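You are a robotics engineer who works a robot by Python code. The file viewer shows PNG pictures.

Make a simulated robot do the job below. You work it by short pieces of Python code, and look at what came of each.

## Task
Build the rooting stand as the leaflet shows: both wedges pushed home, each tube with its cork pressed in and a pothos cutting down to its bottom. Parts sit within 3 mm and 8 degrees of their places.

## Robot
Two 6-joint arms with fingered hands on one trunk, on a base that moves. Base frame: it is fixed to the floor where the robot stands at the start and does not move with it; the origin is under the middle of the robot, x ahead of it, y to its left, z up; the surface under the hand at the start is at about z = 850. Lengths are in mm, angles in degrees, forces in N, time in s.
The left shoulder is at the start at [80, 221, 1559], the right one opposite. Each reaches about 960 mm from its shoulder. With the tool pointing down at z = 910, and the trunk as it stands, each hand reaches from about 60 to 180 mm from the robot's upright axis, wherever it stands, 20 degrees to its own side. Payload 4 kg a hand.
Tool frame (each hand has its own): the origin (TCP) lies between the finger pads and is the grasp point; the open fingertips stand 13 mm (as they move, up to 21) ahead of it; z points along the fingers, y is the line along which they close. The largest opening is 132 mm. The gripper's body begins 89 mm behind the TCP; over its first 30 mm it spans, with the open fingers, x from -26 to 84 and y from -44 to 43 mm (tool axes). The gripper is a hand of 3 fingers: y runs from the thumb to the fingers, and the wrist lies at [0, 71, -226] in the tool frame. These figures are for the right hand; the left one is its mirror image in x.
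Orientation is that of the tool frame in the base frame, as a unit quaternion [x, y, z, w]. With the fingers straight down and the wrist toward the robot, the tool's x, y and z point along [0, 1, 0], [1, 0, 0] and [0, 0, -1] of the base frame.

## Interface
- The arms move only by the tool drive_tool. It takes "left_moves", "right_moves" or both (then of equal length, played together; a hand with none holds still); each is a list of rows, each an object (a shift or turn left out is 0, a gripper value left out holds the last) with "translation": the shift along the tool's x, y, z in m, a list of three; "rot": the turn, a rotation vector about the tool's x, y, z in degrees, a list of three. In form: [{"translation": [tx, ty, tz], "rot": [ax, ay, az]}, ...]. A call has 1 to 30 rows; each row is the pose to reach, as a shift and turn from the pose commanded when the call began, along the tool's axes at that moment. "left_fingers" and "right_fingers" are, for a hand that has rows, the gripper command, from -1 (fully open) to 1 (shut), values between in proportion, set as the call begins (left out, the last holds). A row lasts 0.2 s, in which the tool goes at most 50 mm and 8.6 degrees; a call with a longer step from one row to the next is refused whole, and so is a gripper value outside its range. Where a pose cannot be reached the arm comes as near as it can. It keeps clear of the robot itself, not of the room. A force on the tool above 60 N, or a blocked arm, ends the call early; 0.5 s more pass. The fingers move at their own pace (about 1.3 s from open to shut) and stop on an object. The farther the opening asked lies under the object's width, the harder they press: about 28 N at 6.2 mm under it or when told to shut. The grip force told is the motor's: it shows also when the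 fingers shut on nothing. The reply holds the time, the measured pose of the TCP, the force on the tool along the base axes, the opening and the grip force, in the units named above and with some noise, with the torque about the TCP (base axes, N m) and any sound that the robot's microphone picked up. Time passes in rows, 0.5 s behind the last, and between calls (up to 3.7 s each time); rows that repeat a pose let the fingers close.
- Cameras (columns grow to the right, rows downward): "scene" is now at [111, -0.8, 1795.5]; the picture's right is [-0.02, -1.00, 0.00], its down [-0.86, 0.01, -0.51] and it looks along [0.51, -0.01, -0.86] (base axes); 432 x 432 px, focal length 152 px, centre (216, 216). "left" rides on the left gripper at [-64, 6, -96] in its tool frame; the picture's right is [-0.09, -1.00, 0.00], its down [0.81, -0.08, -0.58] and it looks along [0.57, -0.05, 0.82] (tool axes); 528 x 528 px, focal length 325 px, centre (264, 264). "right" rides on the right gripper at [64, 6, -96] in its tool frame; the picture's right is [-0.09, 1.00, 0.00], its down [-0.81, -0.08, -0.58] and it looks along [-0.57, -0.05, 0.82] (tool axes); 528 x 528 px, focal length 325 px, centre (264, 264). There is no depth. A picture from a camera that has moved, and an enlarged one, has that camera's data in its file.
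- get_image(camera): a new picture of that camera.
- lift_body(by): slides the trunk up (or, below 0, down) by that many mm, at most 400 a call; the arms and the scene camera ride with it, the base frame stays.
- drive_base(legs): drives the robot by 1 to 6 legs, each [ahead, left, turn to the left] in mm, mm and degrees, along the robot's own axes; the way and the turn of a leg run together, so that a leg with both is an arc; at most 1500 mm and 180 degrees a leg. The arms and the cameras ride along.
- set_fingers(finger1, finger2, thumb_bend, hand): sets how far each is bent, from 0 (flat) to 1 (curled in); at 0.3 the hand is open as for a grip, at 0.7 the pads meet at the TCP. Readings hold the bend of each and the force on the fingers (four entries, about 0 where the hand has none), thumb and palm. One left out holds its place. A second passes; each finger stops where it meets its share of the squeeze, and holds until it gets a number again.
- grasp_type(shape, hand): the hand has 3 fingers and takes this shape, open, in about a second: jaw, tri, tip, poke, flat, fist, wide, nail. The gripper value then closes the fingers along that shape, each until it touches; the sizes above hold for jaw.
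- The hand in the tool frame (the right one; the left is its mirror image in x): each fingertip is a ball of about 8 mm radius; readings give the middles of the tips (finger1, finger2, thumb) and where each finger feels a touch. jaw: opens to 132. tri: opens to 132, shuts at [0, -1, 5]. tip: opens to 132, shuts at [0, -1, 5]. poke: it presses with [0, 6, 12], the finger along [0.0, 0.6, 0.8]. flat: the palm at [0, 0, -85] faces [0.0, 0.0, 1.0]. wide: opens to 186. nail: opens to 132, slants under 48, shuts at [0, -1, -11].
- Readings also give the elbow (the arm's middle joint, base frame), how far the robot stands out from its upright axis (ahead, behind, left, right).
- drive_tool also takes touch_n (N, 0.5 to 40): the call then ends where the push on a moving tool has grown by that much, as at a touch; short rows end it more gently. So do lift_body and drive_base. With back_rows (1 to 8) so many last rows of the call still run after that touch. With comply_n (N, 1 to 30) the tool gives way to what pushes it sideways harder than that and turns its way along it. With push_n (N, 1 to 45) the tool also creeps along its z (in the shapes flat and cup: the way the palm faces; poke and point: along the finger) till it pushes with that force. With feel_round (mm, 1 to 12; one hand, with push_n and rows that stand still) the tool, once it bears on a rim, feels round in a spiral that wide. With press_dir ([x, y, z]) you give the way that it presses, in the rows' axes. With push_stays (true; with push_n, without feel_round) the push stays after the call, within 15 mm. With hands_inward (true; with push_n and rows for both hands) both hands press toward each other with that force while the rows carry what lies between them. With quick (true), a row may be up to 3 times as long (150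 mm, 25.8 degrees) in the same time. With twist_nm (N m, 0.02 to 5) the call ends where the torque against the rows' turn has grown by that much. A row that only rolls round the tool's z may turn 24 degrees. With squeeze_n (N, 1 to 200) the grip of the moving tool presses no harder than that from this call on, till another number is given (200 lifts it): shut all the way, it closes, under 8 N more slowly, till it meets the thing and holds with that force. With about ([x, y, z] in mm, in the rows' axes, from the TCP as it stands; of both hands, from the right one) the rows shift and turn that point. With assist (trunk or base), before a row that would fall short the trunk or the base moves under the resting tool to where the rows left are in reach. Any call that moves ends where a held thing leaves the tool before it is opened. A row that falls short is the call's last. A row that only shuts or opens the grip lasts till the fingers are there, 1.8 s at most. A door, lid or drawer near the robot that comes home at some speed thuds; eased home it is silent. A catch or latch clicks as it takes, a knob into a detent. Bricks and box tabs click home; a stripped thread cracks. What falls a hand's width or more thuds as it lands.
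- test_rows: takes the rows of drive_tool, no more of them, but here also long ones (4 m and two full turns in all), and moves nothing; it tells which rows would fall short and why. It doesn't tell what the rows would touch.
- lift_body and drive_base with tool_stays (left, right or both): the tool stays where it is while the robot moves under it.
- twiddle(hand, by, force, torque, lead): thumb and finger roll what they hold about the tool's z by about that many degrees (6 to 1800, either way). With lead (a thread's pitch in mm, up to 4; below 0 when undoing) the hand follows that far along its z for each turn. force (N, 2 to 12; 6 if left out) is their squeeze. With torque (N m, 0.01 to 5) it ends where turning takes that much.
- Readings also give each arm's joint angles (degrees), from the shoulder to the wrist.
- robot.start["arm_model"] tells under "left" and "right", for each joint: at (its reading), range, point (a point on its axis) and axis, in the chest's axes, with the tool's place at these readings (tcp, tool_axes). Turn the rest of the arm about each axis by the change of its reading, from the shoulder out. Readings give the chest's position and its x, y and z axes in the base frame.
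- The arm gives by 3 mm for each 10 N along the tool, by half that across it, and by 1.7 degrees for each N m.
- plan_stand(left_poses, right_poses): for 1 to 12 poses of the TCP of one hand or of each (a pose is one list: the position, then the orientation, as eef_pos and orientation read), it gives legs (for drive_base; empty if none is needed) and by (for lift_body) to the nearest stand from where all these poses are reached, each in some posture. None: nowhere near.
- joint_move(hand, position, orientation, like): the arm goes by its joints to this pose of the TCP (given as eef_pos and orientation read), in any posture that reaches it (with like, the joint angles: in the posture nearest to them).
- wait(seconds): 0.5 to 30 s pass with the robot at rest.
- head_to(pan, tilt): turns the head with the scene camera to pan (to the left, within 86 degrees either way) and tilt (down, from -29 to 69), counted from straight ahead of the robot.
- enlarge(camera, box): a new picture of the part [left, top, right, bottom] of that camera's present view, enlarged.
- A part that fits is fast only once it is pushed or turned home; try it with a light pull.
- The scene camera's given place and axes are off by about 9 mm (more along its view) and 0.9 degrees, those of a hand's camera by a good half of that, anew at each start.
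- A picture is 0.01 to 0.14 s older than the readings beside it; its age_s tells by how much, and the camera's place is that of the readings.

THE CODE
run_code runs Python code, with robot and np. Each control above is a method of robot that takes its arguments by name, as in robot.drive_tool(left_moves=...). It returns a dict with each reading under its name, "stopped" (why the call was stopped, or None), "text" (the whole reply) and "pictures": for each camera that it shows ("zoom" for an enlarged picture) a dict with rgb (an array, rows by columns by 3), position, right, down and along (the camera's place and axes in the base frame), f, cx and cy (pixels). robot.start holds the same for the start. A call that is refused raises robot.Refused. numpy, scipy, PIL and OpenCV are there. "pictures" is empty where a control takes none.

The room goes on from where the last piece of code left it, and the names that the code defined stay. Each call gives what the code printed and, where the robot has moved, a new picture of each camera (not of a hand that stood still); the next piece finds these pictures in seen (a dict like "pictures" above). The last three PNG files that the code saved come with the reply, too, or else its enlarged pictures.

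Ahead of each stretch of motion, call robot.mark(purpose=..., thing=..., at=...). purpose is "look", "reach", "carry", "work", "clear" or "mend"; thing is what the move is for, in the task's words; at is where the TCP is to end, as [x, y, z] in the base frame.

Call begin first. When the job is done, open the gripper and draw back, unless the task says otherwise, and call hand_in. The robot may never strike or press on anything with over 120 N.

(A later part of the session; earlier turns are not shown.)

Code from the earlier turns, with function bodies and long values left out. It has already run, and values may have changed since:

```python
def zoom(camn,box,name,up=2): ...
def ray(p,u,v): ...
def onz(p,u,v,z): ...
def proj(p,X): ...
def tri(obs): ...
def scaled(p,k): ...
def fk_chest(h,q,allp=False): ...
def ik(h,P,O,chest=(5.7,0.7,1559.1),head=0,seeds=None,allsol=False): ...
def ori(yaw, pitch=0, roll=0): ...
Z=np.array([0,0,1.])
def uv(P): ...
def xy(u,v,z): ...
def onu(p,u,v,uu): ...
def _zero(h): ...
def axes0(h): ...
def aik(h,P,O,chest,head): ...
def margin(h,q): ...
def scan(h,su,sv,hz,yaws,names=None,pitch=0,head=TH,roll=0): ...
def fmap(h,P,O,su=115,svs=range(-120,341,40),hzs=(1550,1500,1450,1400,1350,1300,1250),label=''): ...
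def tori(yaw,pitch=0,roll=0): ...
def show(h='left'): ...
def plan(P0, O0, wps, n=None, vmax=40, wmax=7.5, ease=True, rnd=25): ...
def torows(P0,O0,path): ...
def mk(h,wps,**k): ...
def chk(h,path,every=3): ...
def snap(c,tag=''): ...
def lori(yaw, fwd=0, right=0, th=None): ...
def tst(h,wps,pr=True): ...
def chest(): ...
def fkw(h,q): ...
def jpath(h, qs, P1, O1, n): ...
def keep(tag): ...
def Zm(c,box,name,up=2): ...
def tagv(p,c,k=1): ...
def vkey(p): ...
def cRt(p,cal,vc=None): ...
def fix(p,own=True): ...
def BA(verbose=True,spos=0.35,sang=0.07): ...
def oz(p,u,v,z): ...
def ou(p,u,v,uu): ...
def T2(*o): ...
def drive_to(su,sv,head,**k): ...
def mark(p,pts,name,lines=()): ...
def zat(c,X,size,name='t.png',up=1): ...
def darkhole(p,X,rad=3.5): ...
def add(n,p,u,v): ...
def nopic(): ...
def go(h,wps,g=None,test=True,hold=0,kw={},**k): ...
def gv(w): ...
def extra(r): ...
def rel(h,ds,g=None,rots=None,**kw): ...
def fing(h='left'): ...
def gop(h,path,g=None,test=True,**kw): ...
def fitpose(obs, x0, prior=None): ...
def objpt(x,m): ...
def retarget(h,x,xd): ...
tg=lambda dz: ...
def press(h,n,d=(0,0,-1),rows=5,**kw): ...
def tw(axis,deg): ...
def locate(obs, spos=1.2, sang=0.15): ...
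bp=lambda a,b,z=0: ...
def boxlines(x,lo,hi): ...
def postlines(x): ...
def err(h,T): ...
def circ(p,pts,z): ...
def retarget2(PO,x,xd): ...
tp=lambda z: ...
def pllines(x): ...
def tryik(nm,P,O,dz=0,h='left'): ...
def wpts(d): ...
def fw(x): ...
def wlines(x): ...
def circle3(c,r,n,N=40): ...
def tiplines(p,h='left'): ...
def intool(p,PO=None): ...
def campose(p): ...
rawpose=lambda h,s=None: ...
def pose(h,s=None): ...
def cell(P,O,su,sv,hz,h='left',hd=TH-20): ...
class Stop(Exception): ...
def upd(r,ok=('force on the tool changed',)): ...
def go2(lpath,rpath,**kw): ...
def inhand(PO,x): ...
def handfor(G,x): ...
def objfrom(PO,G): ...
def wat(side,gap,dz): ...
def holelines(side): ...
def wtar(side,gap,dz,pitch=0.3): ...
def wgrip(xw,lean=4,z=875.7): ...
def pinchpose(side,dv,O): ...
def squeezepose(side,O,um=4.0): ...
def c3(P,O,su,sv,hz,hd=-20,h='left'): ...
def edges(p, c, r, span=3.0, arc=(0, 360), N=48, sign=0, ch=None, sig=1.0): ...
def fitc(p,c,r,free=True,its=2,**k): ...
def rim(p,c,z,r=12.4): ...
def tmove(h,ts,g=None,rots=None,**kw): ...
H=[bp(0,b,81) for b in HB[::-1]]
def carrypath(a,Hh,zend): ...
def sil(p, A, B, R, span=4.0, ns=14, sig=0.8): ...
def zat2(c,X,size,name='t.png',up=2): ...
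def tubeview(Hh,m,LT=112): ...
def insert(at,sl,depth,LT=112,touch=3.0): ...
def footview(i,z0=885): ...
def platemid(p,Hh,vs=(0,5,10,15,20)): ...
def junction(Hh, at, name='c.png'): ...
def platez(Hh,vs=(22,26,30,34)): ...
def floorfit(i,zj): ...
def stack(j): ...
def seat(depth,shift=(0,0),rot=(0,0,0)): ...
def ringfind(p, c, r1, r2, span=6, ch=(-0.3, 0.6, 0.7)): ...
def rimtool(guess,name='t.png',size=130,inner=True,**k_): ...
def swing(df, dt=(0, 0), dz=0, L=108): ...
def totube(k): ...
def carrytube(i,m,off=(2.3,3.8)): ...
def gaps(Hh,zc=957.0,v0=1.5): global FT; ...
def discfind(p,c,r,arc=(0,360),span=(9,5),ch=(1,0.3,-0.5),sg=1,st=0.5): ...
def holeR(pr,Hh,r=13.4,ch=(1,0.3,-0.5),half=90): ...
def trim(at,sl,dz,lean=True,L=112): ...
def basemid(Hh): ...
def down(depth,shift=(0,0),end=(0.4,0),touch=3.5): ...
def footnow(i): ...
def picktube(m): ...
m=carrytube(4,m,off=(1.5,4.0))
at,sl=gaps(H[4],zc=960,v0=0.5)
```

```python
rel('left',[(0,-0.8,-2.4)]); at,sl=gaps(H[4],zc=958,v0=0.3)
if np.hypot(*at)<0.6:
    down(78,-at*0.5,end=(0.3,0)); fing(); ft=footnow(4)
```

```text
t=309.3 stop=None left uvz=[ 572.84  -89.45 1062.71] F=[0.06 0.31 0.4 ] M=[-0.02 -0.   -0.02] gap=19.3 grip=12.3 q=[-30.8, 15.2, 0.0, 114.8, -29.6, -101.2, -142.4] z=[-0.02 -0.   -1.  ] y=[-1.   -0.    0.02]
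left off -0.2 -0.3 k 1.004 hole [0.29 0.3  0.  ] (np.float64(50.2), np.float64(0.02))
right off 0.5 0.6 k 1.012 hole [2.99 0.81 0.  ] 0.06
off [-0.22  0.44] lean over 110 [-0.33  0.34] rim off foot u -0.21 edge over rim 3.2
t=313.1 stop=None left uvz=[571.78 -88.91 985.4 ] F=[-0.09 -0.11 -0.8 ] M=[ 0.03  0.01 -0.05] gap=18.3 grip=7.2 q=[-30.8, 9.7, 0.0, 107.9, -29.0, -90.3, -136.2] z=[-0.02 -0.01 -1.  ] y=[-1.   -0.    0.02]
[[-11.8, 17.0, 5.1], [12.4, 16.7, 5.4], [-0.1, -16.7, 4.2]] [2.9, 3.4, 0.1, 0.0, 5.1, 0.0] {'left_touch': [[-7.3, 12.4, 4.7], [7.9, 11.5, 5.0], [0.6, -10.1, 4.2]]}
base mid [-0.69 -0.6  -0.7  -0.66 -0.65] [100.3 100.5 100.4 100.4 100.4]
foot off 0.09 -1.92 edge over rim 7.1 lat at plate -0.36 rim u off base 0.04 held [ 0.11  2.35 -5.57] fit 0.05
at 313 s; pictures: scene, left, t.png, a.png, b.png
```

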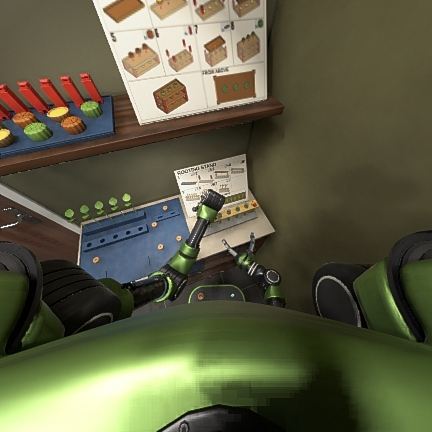

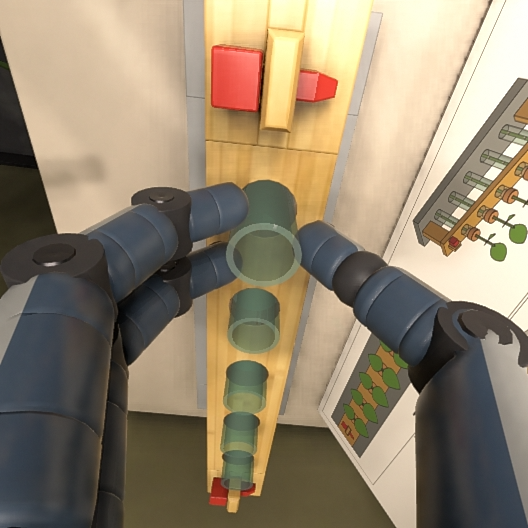

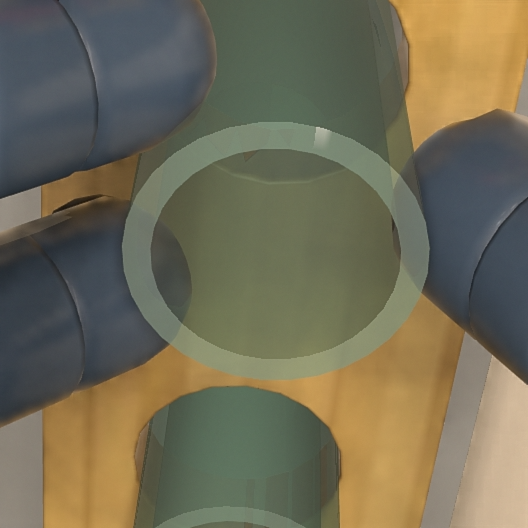

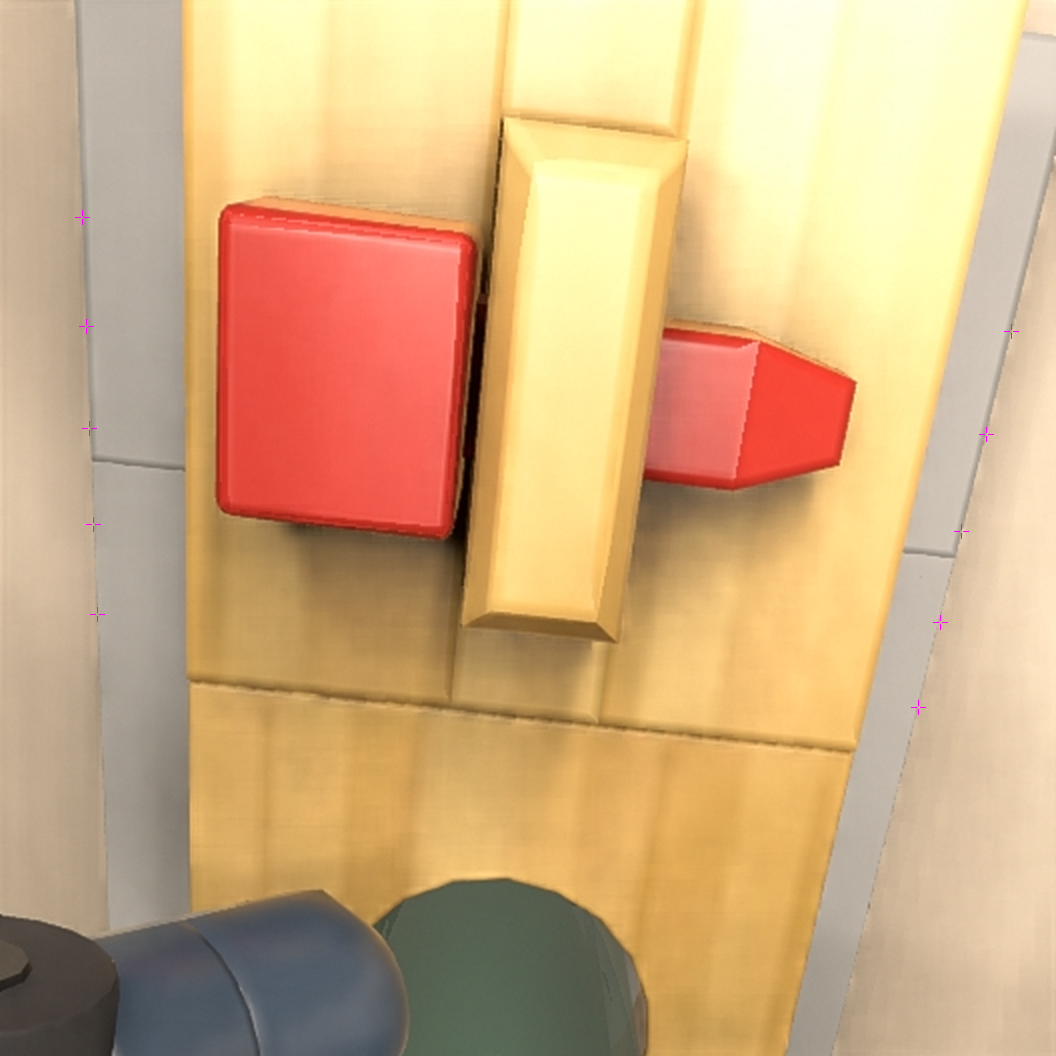

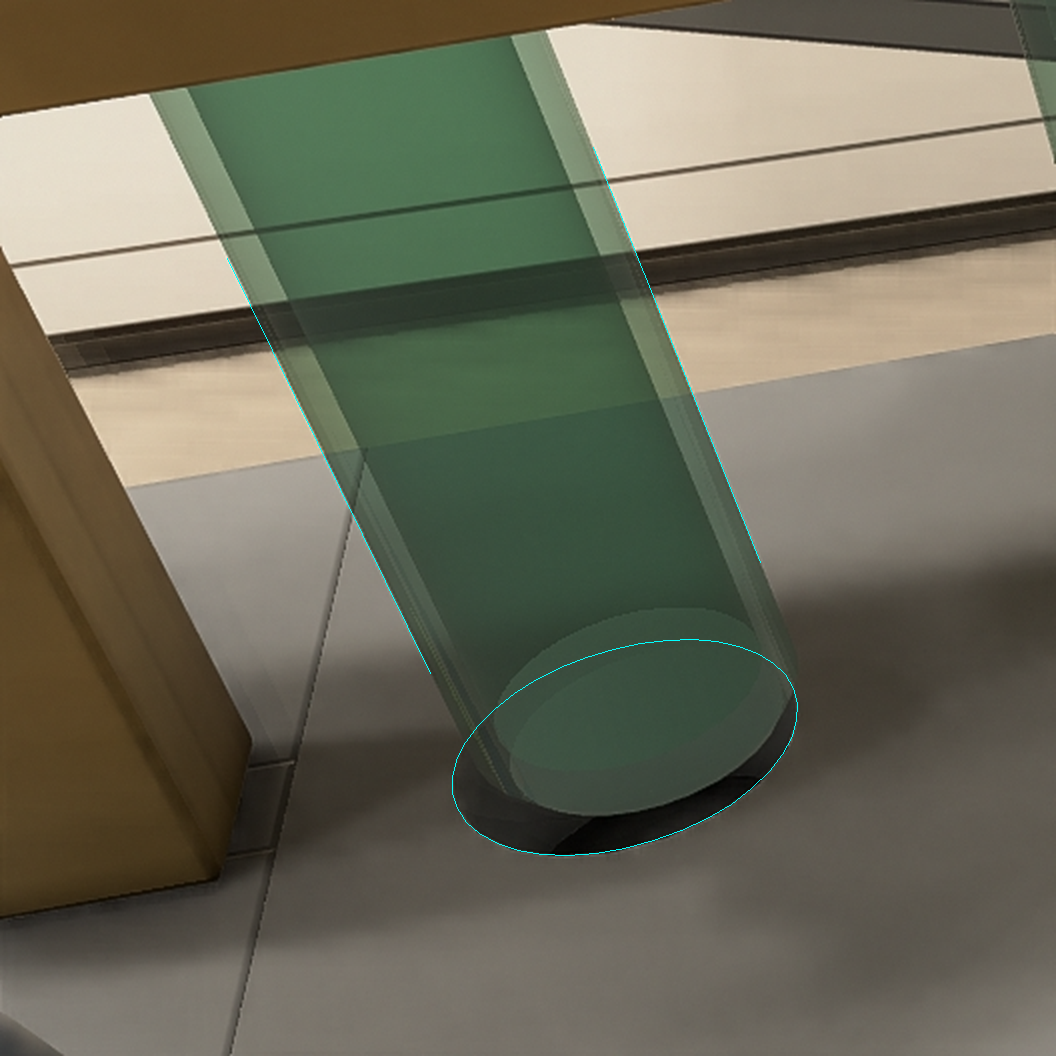

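```python
def floorfit(i,hs):
    Hh=H[i]; Hb=np.r_[Hh[:2],872.45]
    p=zat2('right',xy(Hh[0],Hh[1],876),56,'c.png',2)
    cb,rr,e,E=holeR(p,Hb,13.3,ch=(.33,.33,.33),half=80); out=[]
    for zj in hs:
        c0=discfind(p,np.r_[cb[:2],872.45+zj],10.16,span=(5,4),ch=(-0.5,1,0),sg=-1,st=0.4)
        cf,rf,ef,E=fitc(p,c0,10.16,free=False,sign=-1,span=0.9,its=2,sig=2.5,N=72,ch=(-0.5,1,0)); out.append((cf-cb)[:2])
        print('h',zj,'floor off the base hole',(cf-cb)[:2].round(2),round(e,2),round(ef,2))
    mark(p,[],'c.png',[circle3(xy(*cb),13.3,Z),circle3(xy(*cf),10.16,Z)]); return out
floorfit(4,(6.0,6.8))
```

```text
h 6.0 floor off the base hole [-1.22 -2.36] 0.05 0.14
h 6.8 floor off the base hole [-2.42 -2.74] 0.05 0.16
at 313 s; pictures: c.png
```

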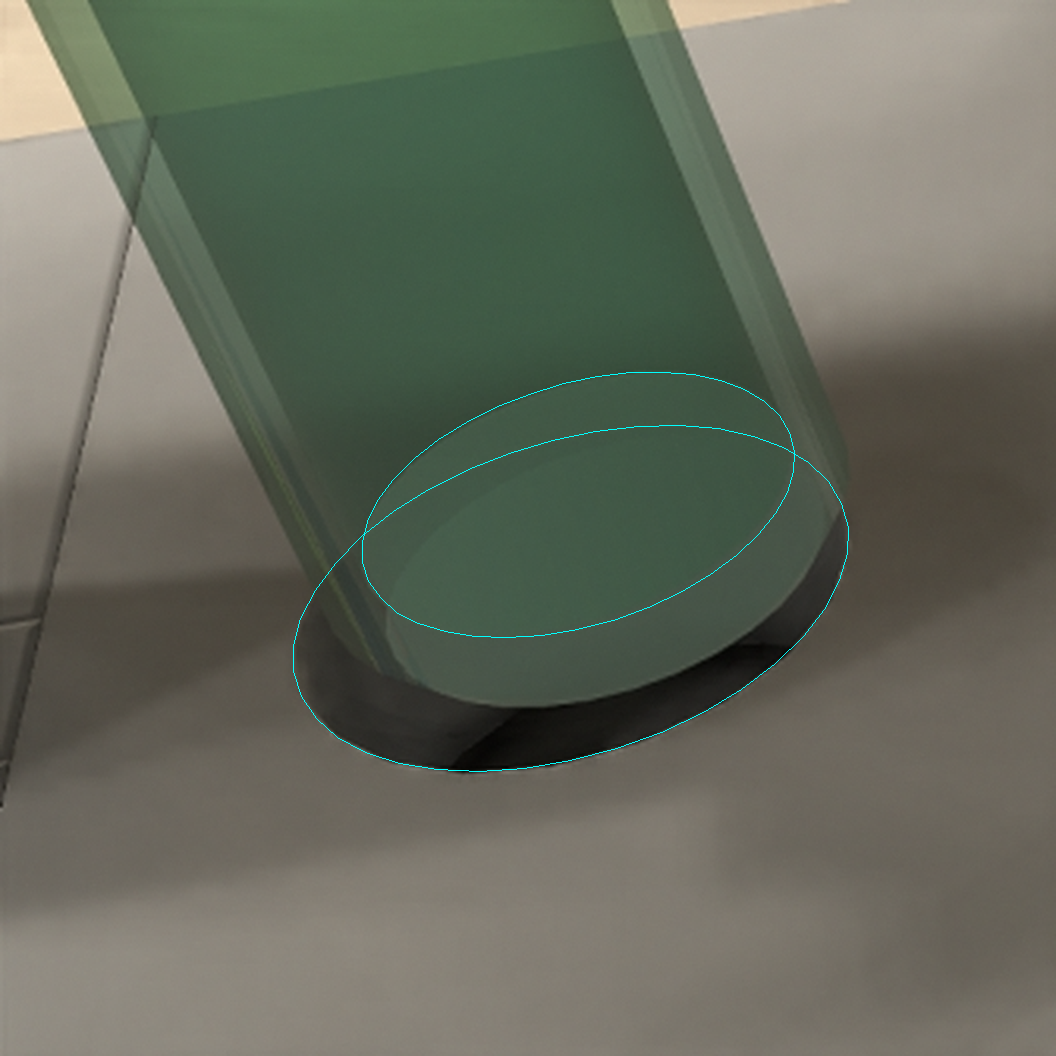

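```python
swing((1.2,2.0),(0.1,0.1),-2.5); fing()
ft=footnow(4); floorfit(4,(3.0,3.8))
```

```text
t=314.0 stop=None left uvz=[572.09 -89.01 983.34] F=[-0.3  -0.04 -0.7 ] M=[ 0.01 -0.06 -0.01] gap=18.8 grip=9.9 q=[-31.2, 9.9, 0.0, 107.1, -29.9, -90.3, -136.3] z=[-0.02  0.01 -1.  ] y=[-1.   -0.    0.02]
[[-11.6, 14.6, 4.0], [12.4, 16.7, 5.4], [0.3, -17.0, 3.3]] [4.4, 5.2, 0.1, 0.0, 7.8, 0.0] {'left_touch': [[-7.5, 12.3, 3.8], [7.5, 11.8, 5.1], [0.2, -10.1, 2.9]]}
base mid [-0.95 -0.9  -0.92 -0.92 -0.9 ] [100.5 100.4 100.6 100.5 100.5]
foot off 0.99 1.32 edge over rim 4.5 lat at plate 0.33 rim u off base 0.41 held [ 0.83  2.52 -5.03] fit 0.06
h 3.0 floor off the base hole [-4.99 -0.41] 0.05 0.14
h 3.8 floor off the base hole [-0.36  0.94] 0.05 0.05
at 314 s; pictures: scene, a.png, b.png, c.png
```

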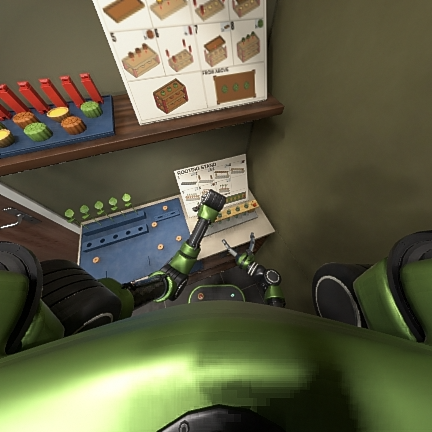

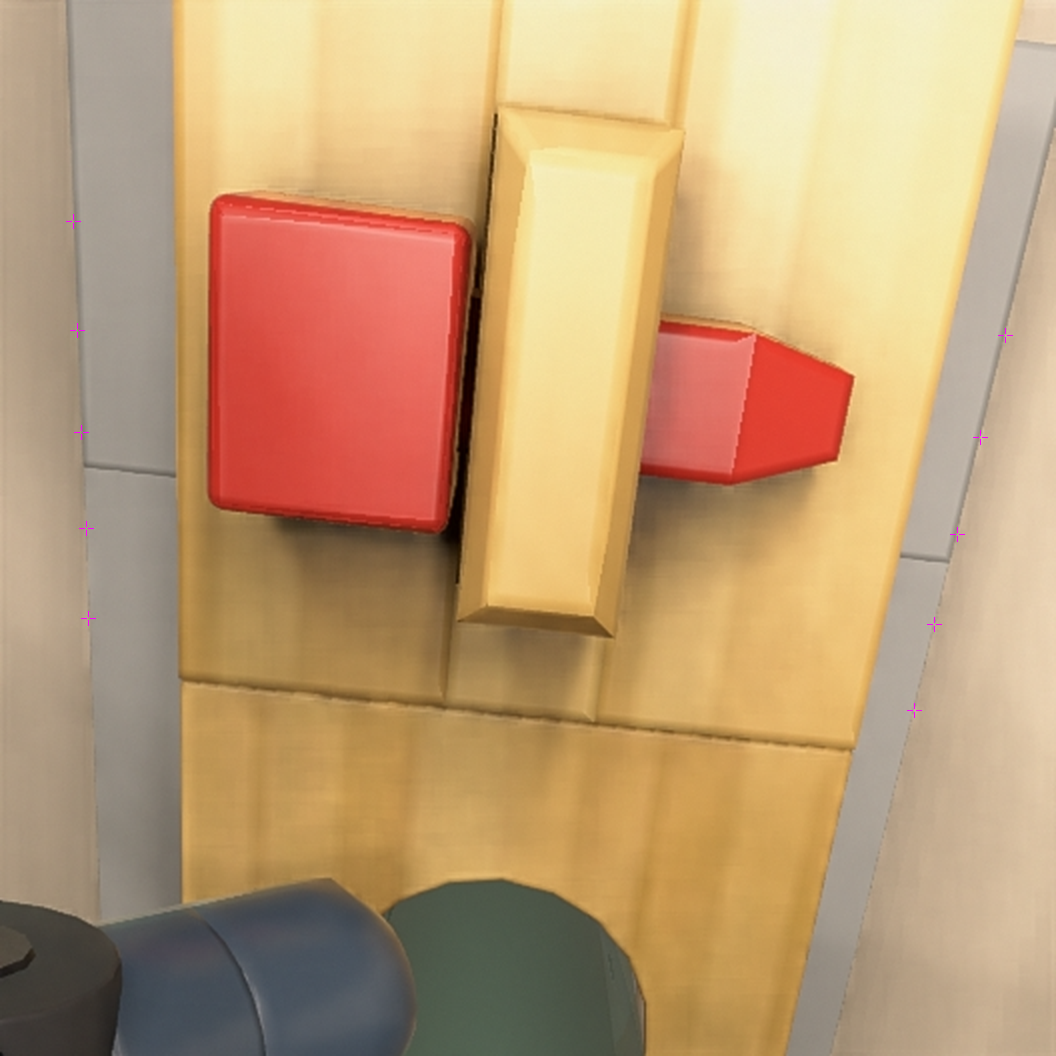

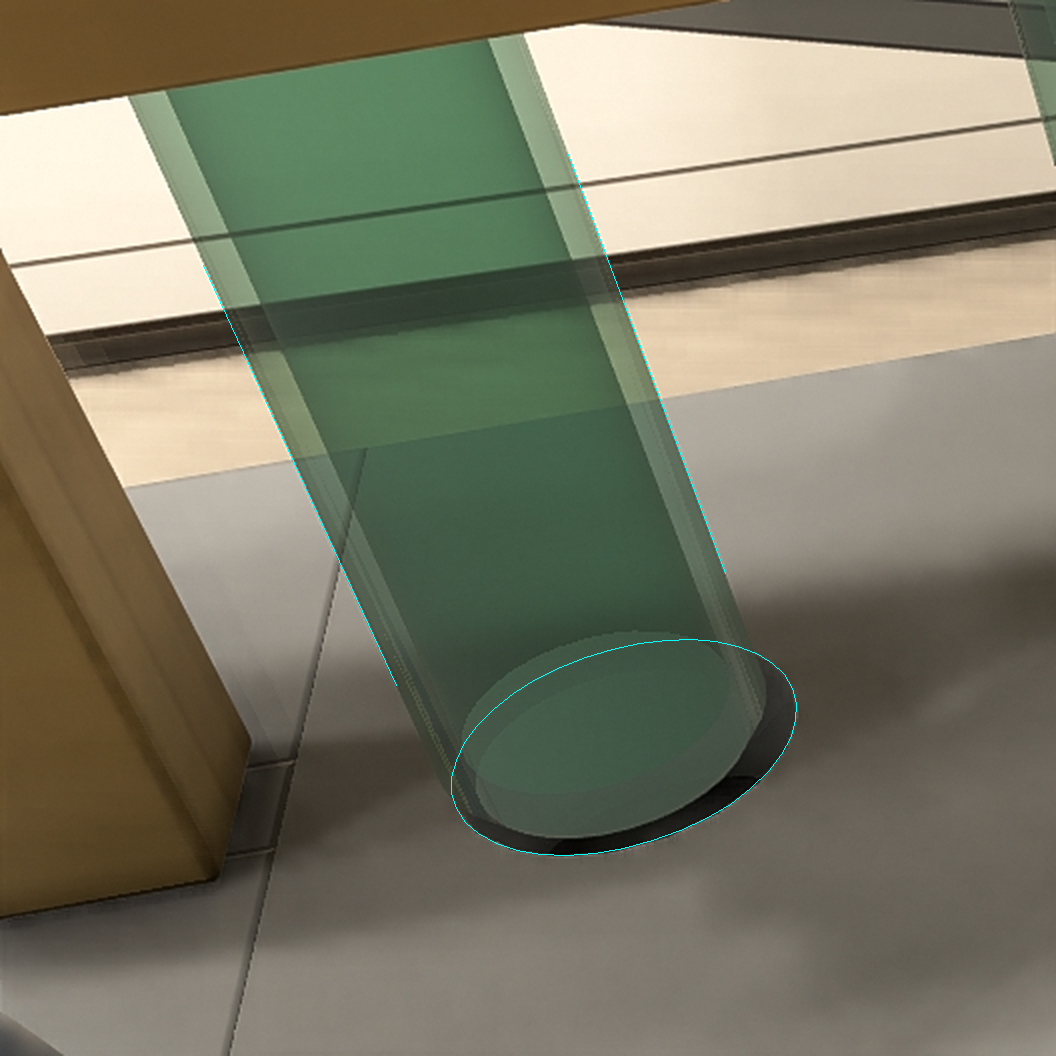

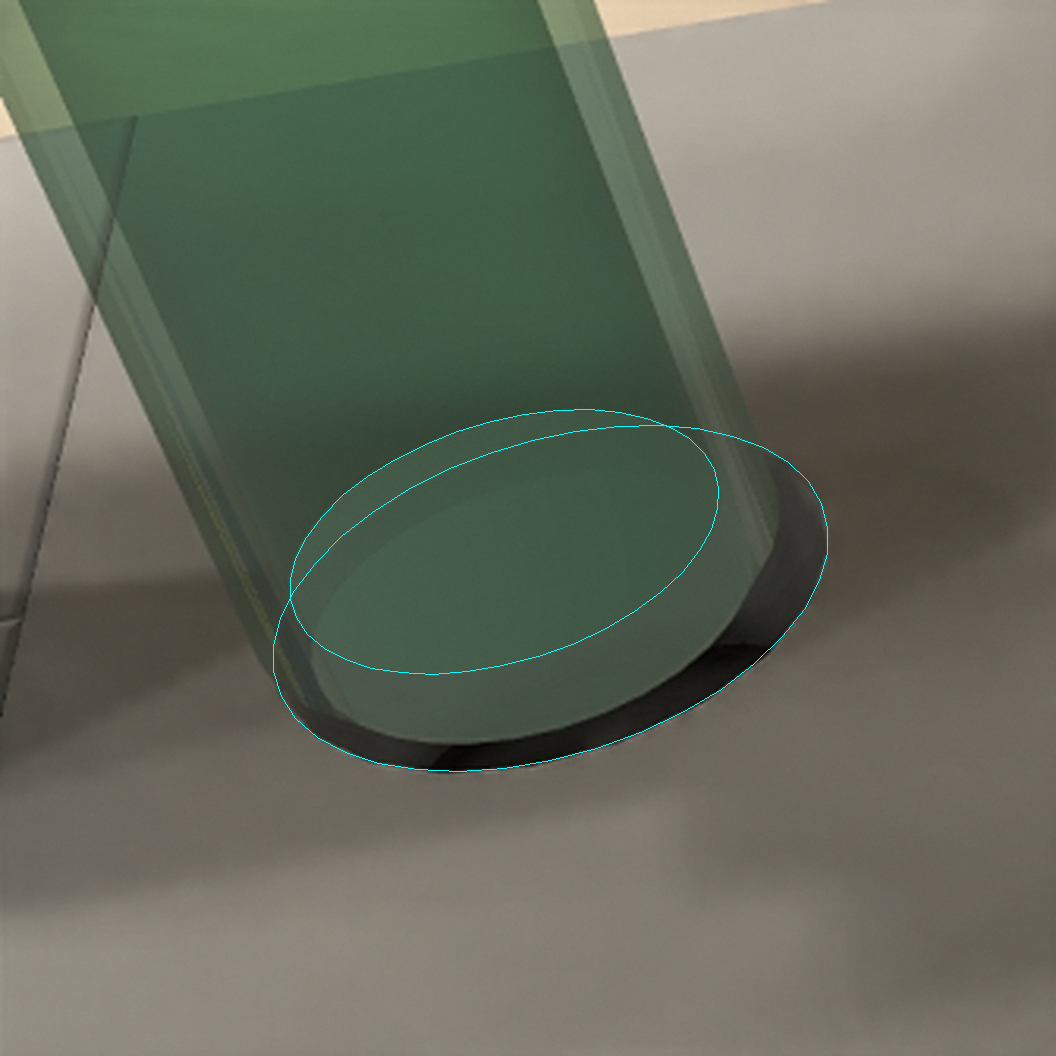

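```python
import inspect
print(footnow(4))
show('left')
```

```text
base mid [-0.96 -0.91 -0.91 -0.92 -0.91] [100.5 100.4 100.6 100.5 100.5]
foot off 0.98 1.32 edge over rim 4.5 lat at plate 0.33 rim u off base 0.4 held [ 0.83  2.52 -5.03] fit 0.06
[0.98 1.32]
t=314.0 stop=None left uvz=[572.09 -89.01 983.34] F=[-0.3  -0.04 -0.7 ] M=[ 0.01 -0.06 -0.01] gap=18.8 grip=9.9 q=[-31.2, 9.9, 0.0, 107.1, -29.9, -90.3, -136.3] z=[-0.02  0.01 -1.  ] y=[-1.   -0.    0.02]
at 314 s; pictures: t.png, a.png, b.png
```

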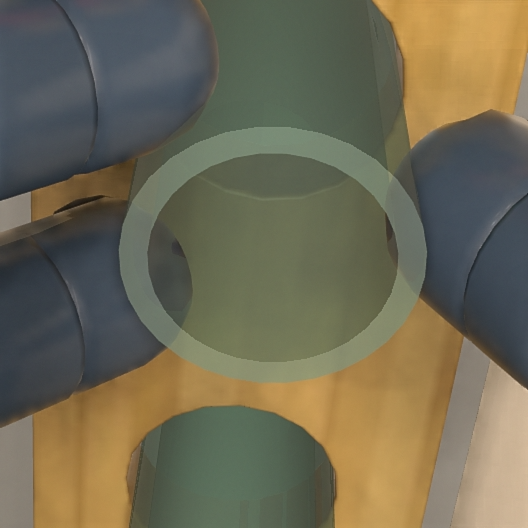

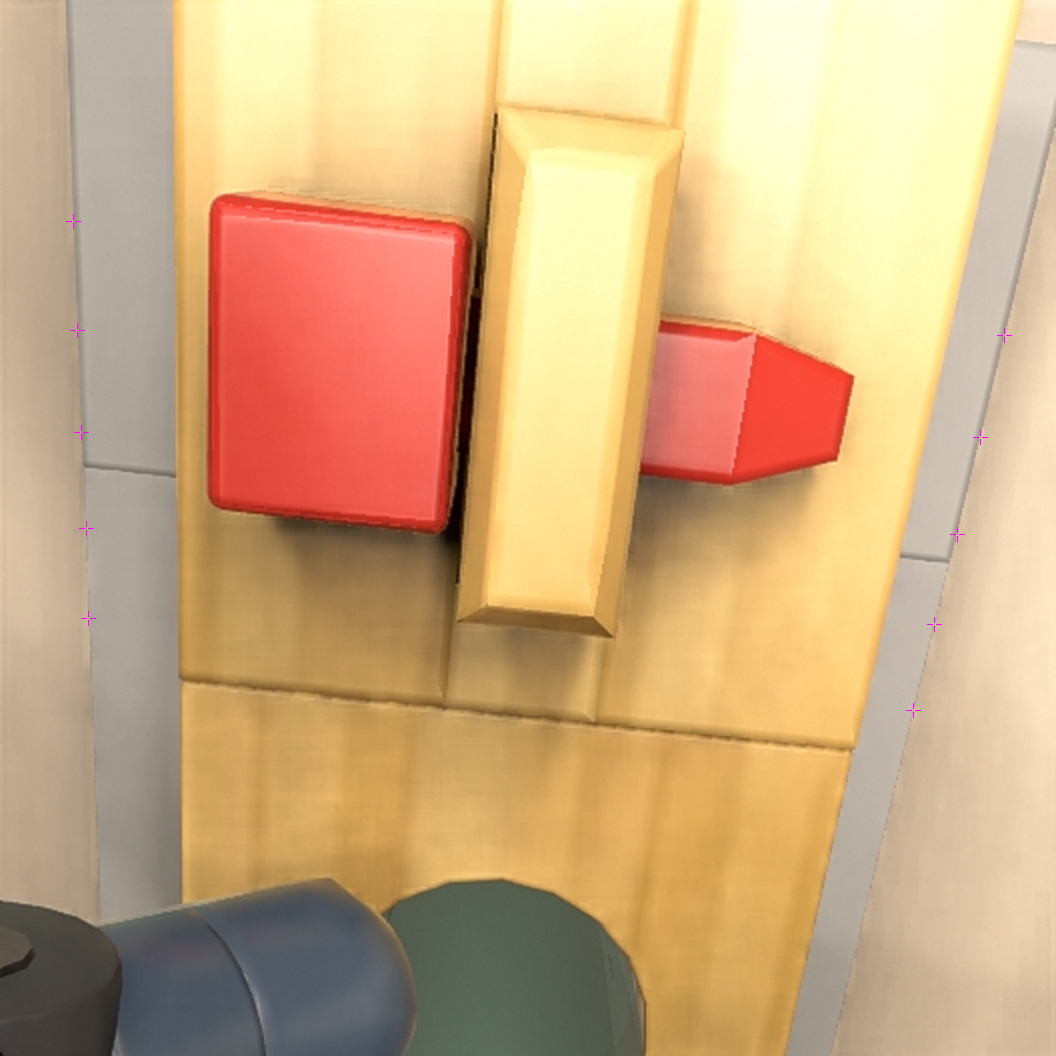

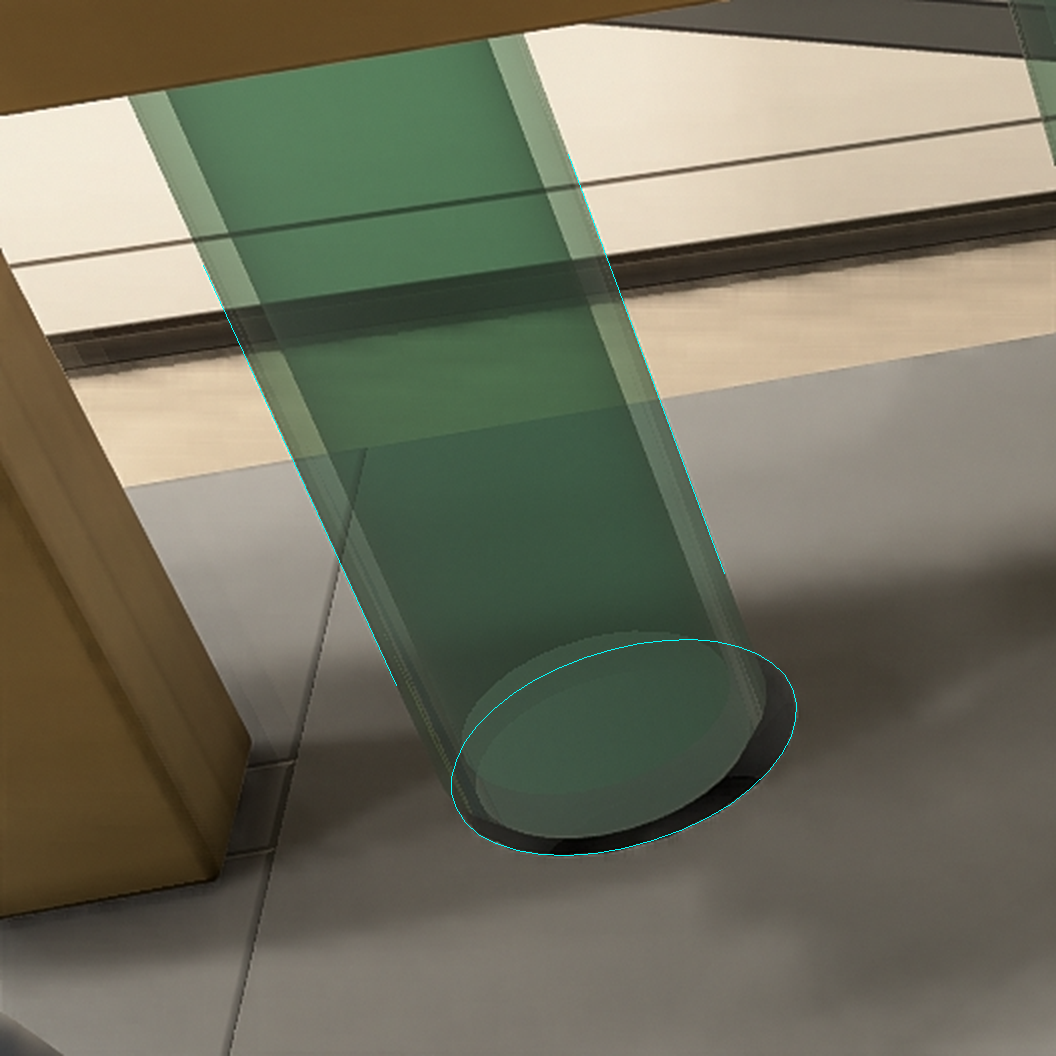

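```python
robot.mark(purpose='carry',thing='tube',at=xy(572,-89,970).tolist())
swing((-0.15,-0.7),(0,-0.1),-2.2)
print(footnow(4))
```

```text
t=314.6 stop=None left uvz=[572.77 -88.19 979.62] F=[0.59 0.08 0.  ] M=[-0.04 -0.02  0.  ] gap=18.7 grip=9.7 q=[-31.2, 9.8, 0.0, 106.9, -29.9, -90.0, -136.1] z=[-0.01  0.01 -1.  ] y=[-1.    0.    0.01]
base mid [0.06 0.05 0.1  0.14 0.17] [100.  100.  100.1 100.  100.1]
foot off 1.07 0.86 edge over rim 1.0 lat at plate 0.5 rim u off base 0.03 held [ 0.62  2.54 -5.26] fit 0.06
[1.07 0.86]
at 315 s; pictures: scene, t.png, a.png, b.png
```

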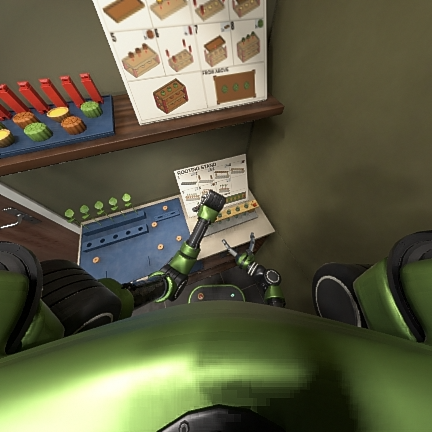

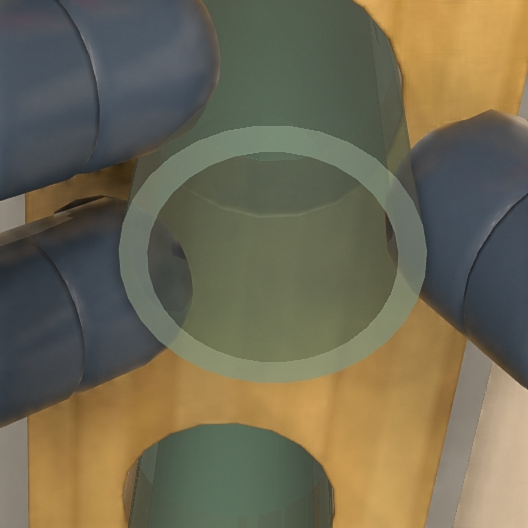

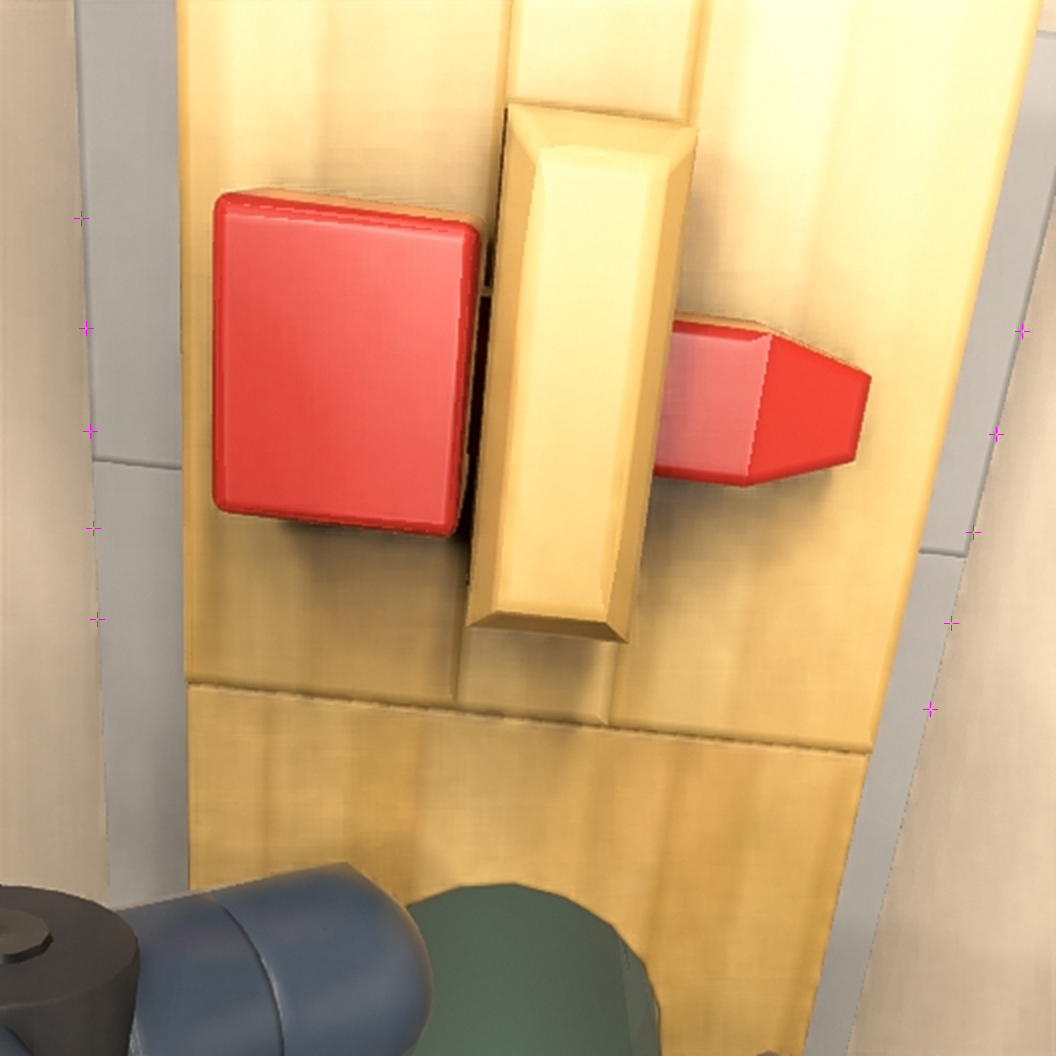

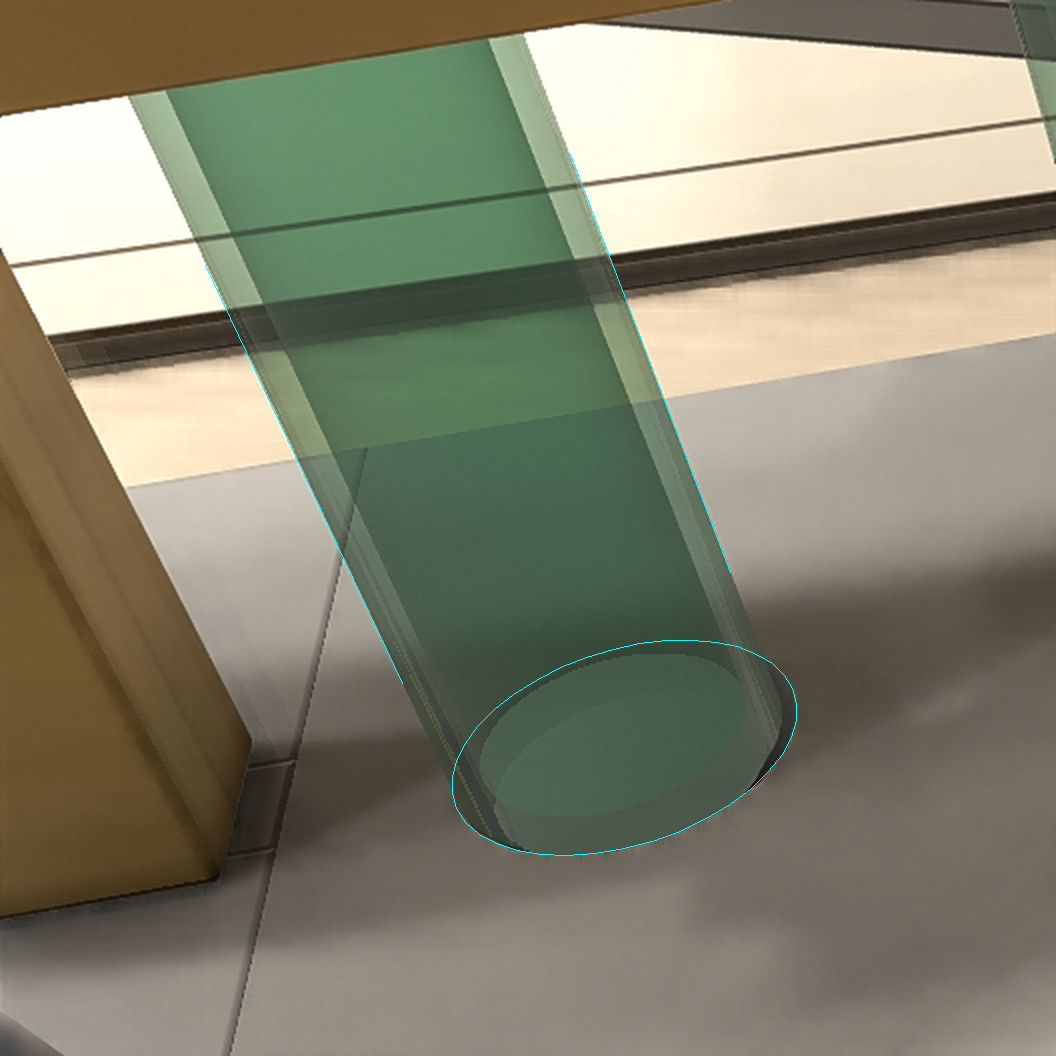

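```python
seat(9.5,shift=(0,-0.1))
mm,c,e,p=rimtool(m); print(mm,c,e)
p=zat2('right',xy(H[4][0],H[4][1],893),90,'b.png',2)
```

```text
t=315.6 stop=stopped in row 2 (left hand): the force on the tool changed by as much as was asked; the commanded pose now lies on the row's line, as far along as the tool got left uvz=[572.62 -88.93 977.77] F=[ 0.08 -0.59  0.6 ] M=[-0.03  0.05  0.  ] gap=18.0 grip=6.6 q=[-31.2, 9.7, 0.0, 106.6, -29.9, -89.7, -136.0] z=[-0.02  0.01 -1.  ] y=[-1.    0.    0.02]
  > stopped in row 2 (left hand): the force on the tool changed by as much as was asked; the commanded pose now lies on the row's line, as far along as the tool got
[[-11.9, 15.8, 4.4], [12.4, 16.7, 5.2], [-0.2, -17.4, 5.0]] [2.8, 3.4, 0.0, 0.0, 4.2, 0.0] {'left_touch': [[-6.5, 12.8, 3.7], [8.0, 11.4, 4.8], [0.6, -9.8, 4.5]]}
[ 0.99  2.41 -5.09] [570.3  -89.98 982.89] 0.04
at 316 s; pictures: scene, t.png, b.png
```

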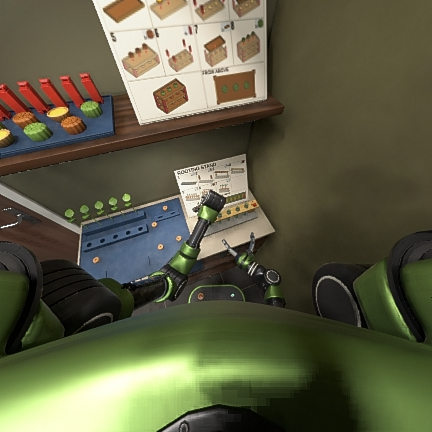

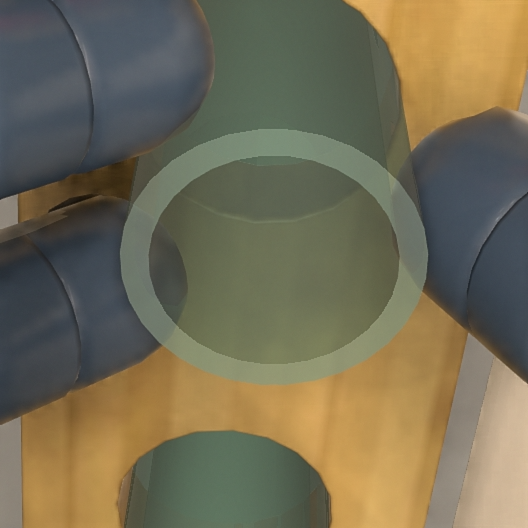

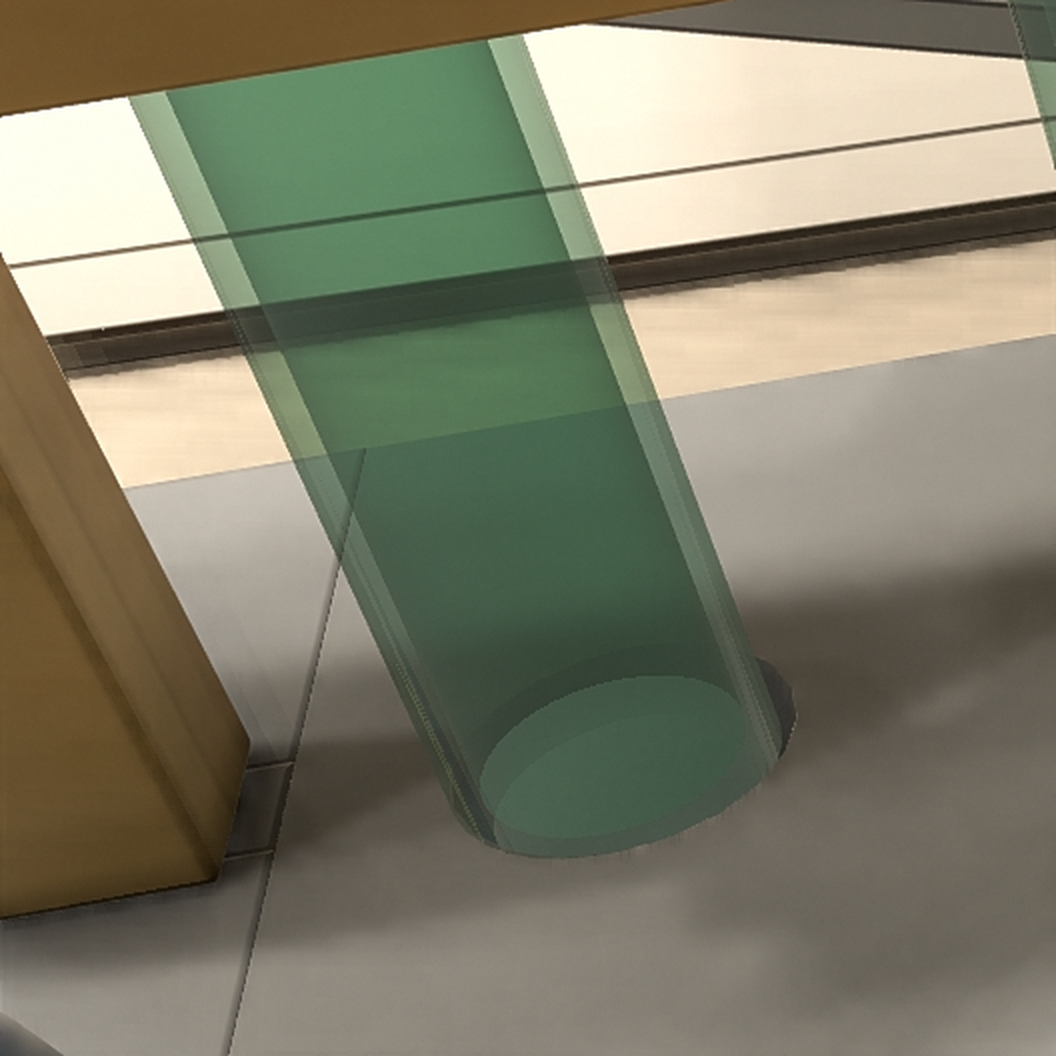

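```python
print(footnow(4))
```

```text
base mid [-0.94 -0.93 -0.94 -0.88 -0.85] [100.1 100.  100.  100.  100. ]
foot off 1.7 1.36 edge over rim -1.1 lat at plate -0.07 rim u off base 1.06 held [ 1.    2.41 -5.09] fit 0.11
[1.7  1.36]
at 316 s; pictures: t.png, a.png, b.png
```

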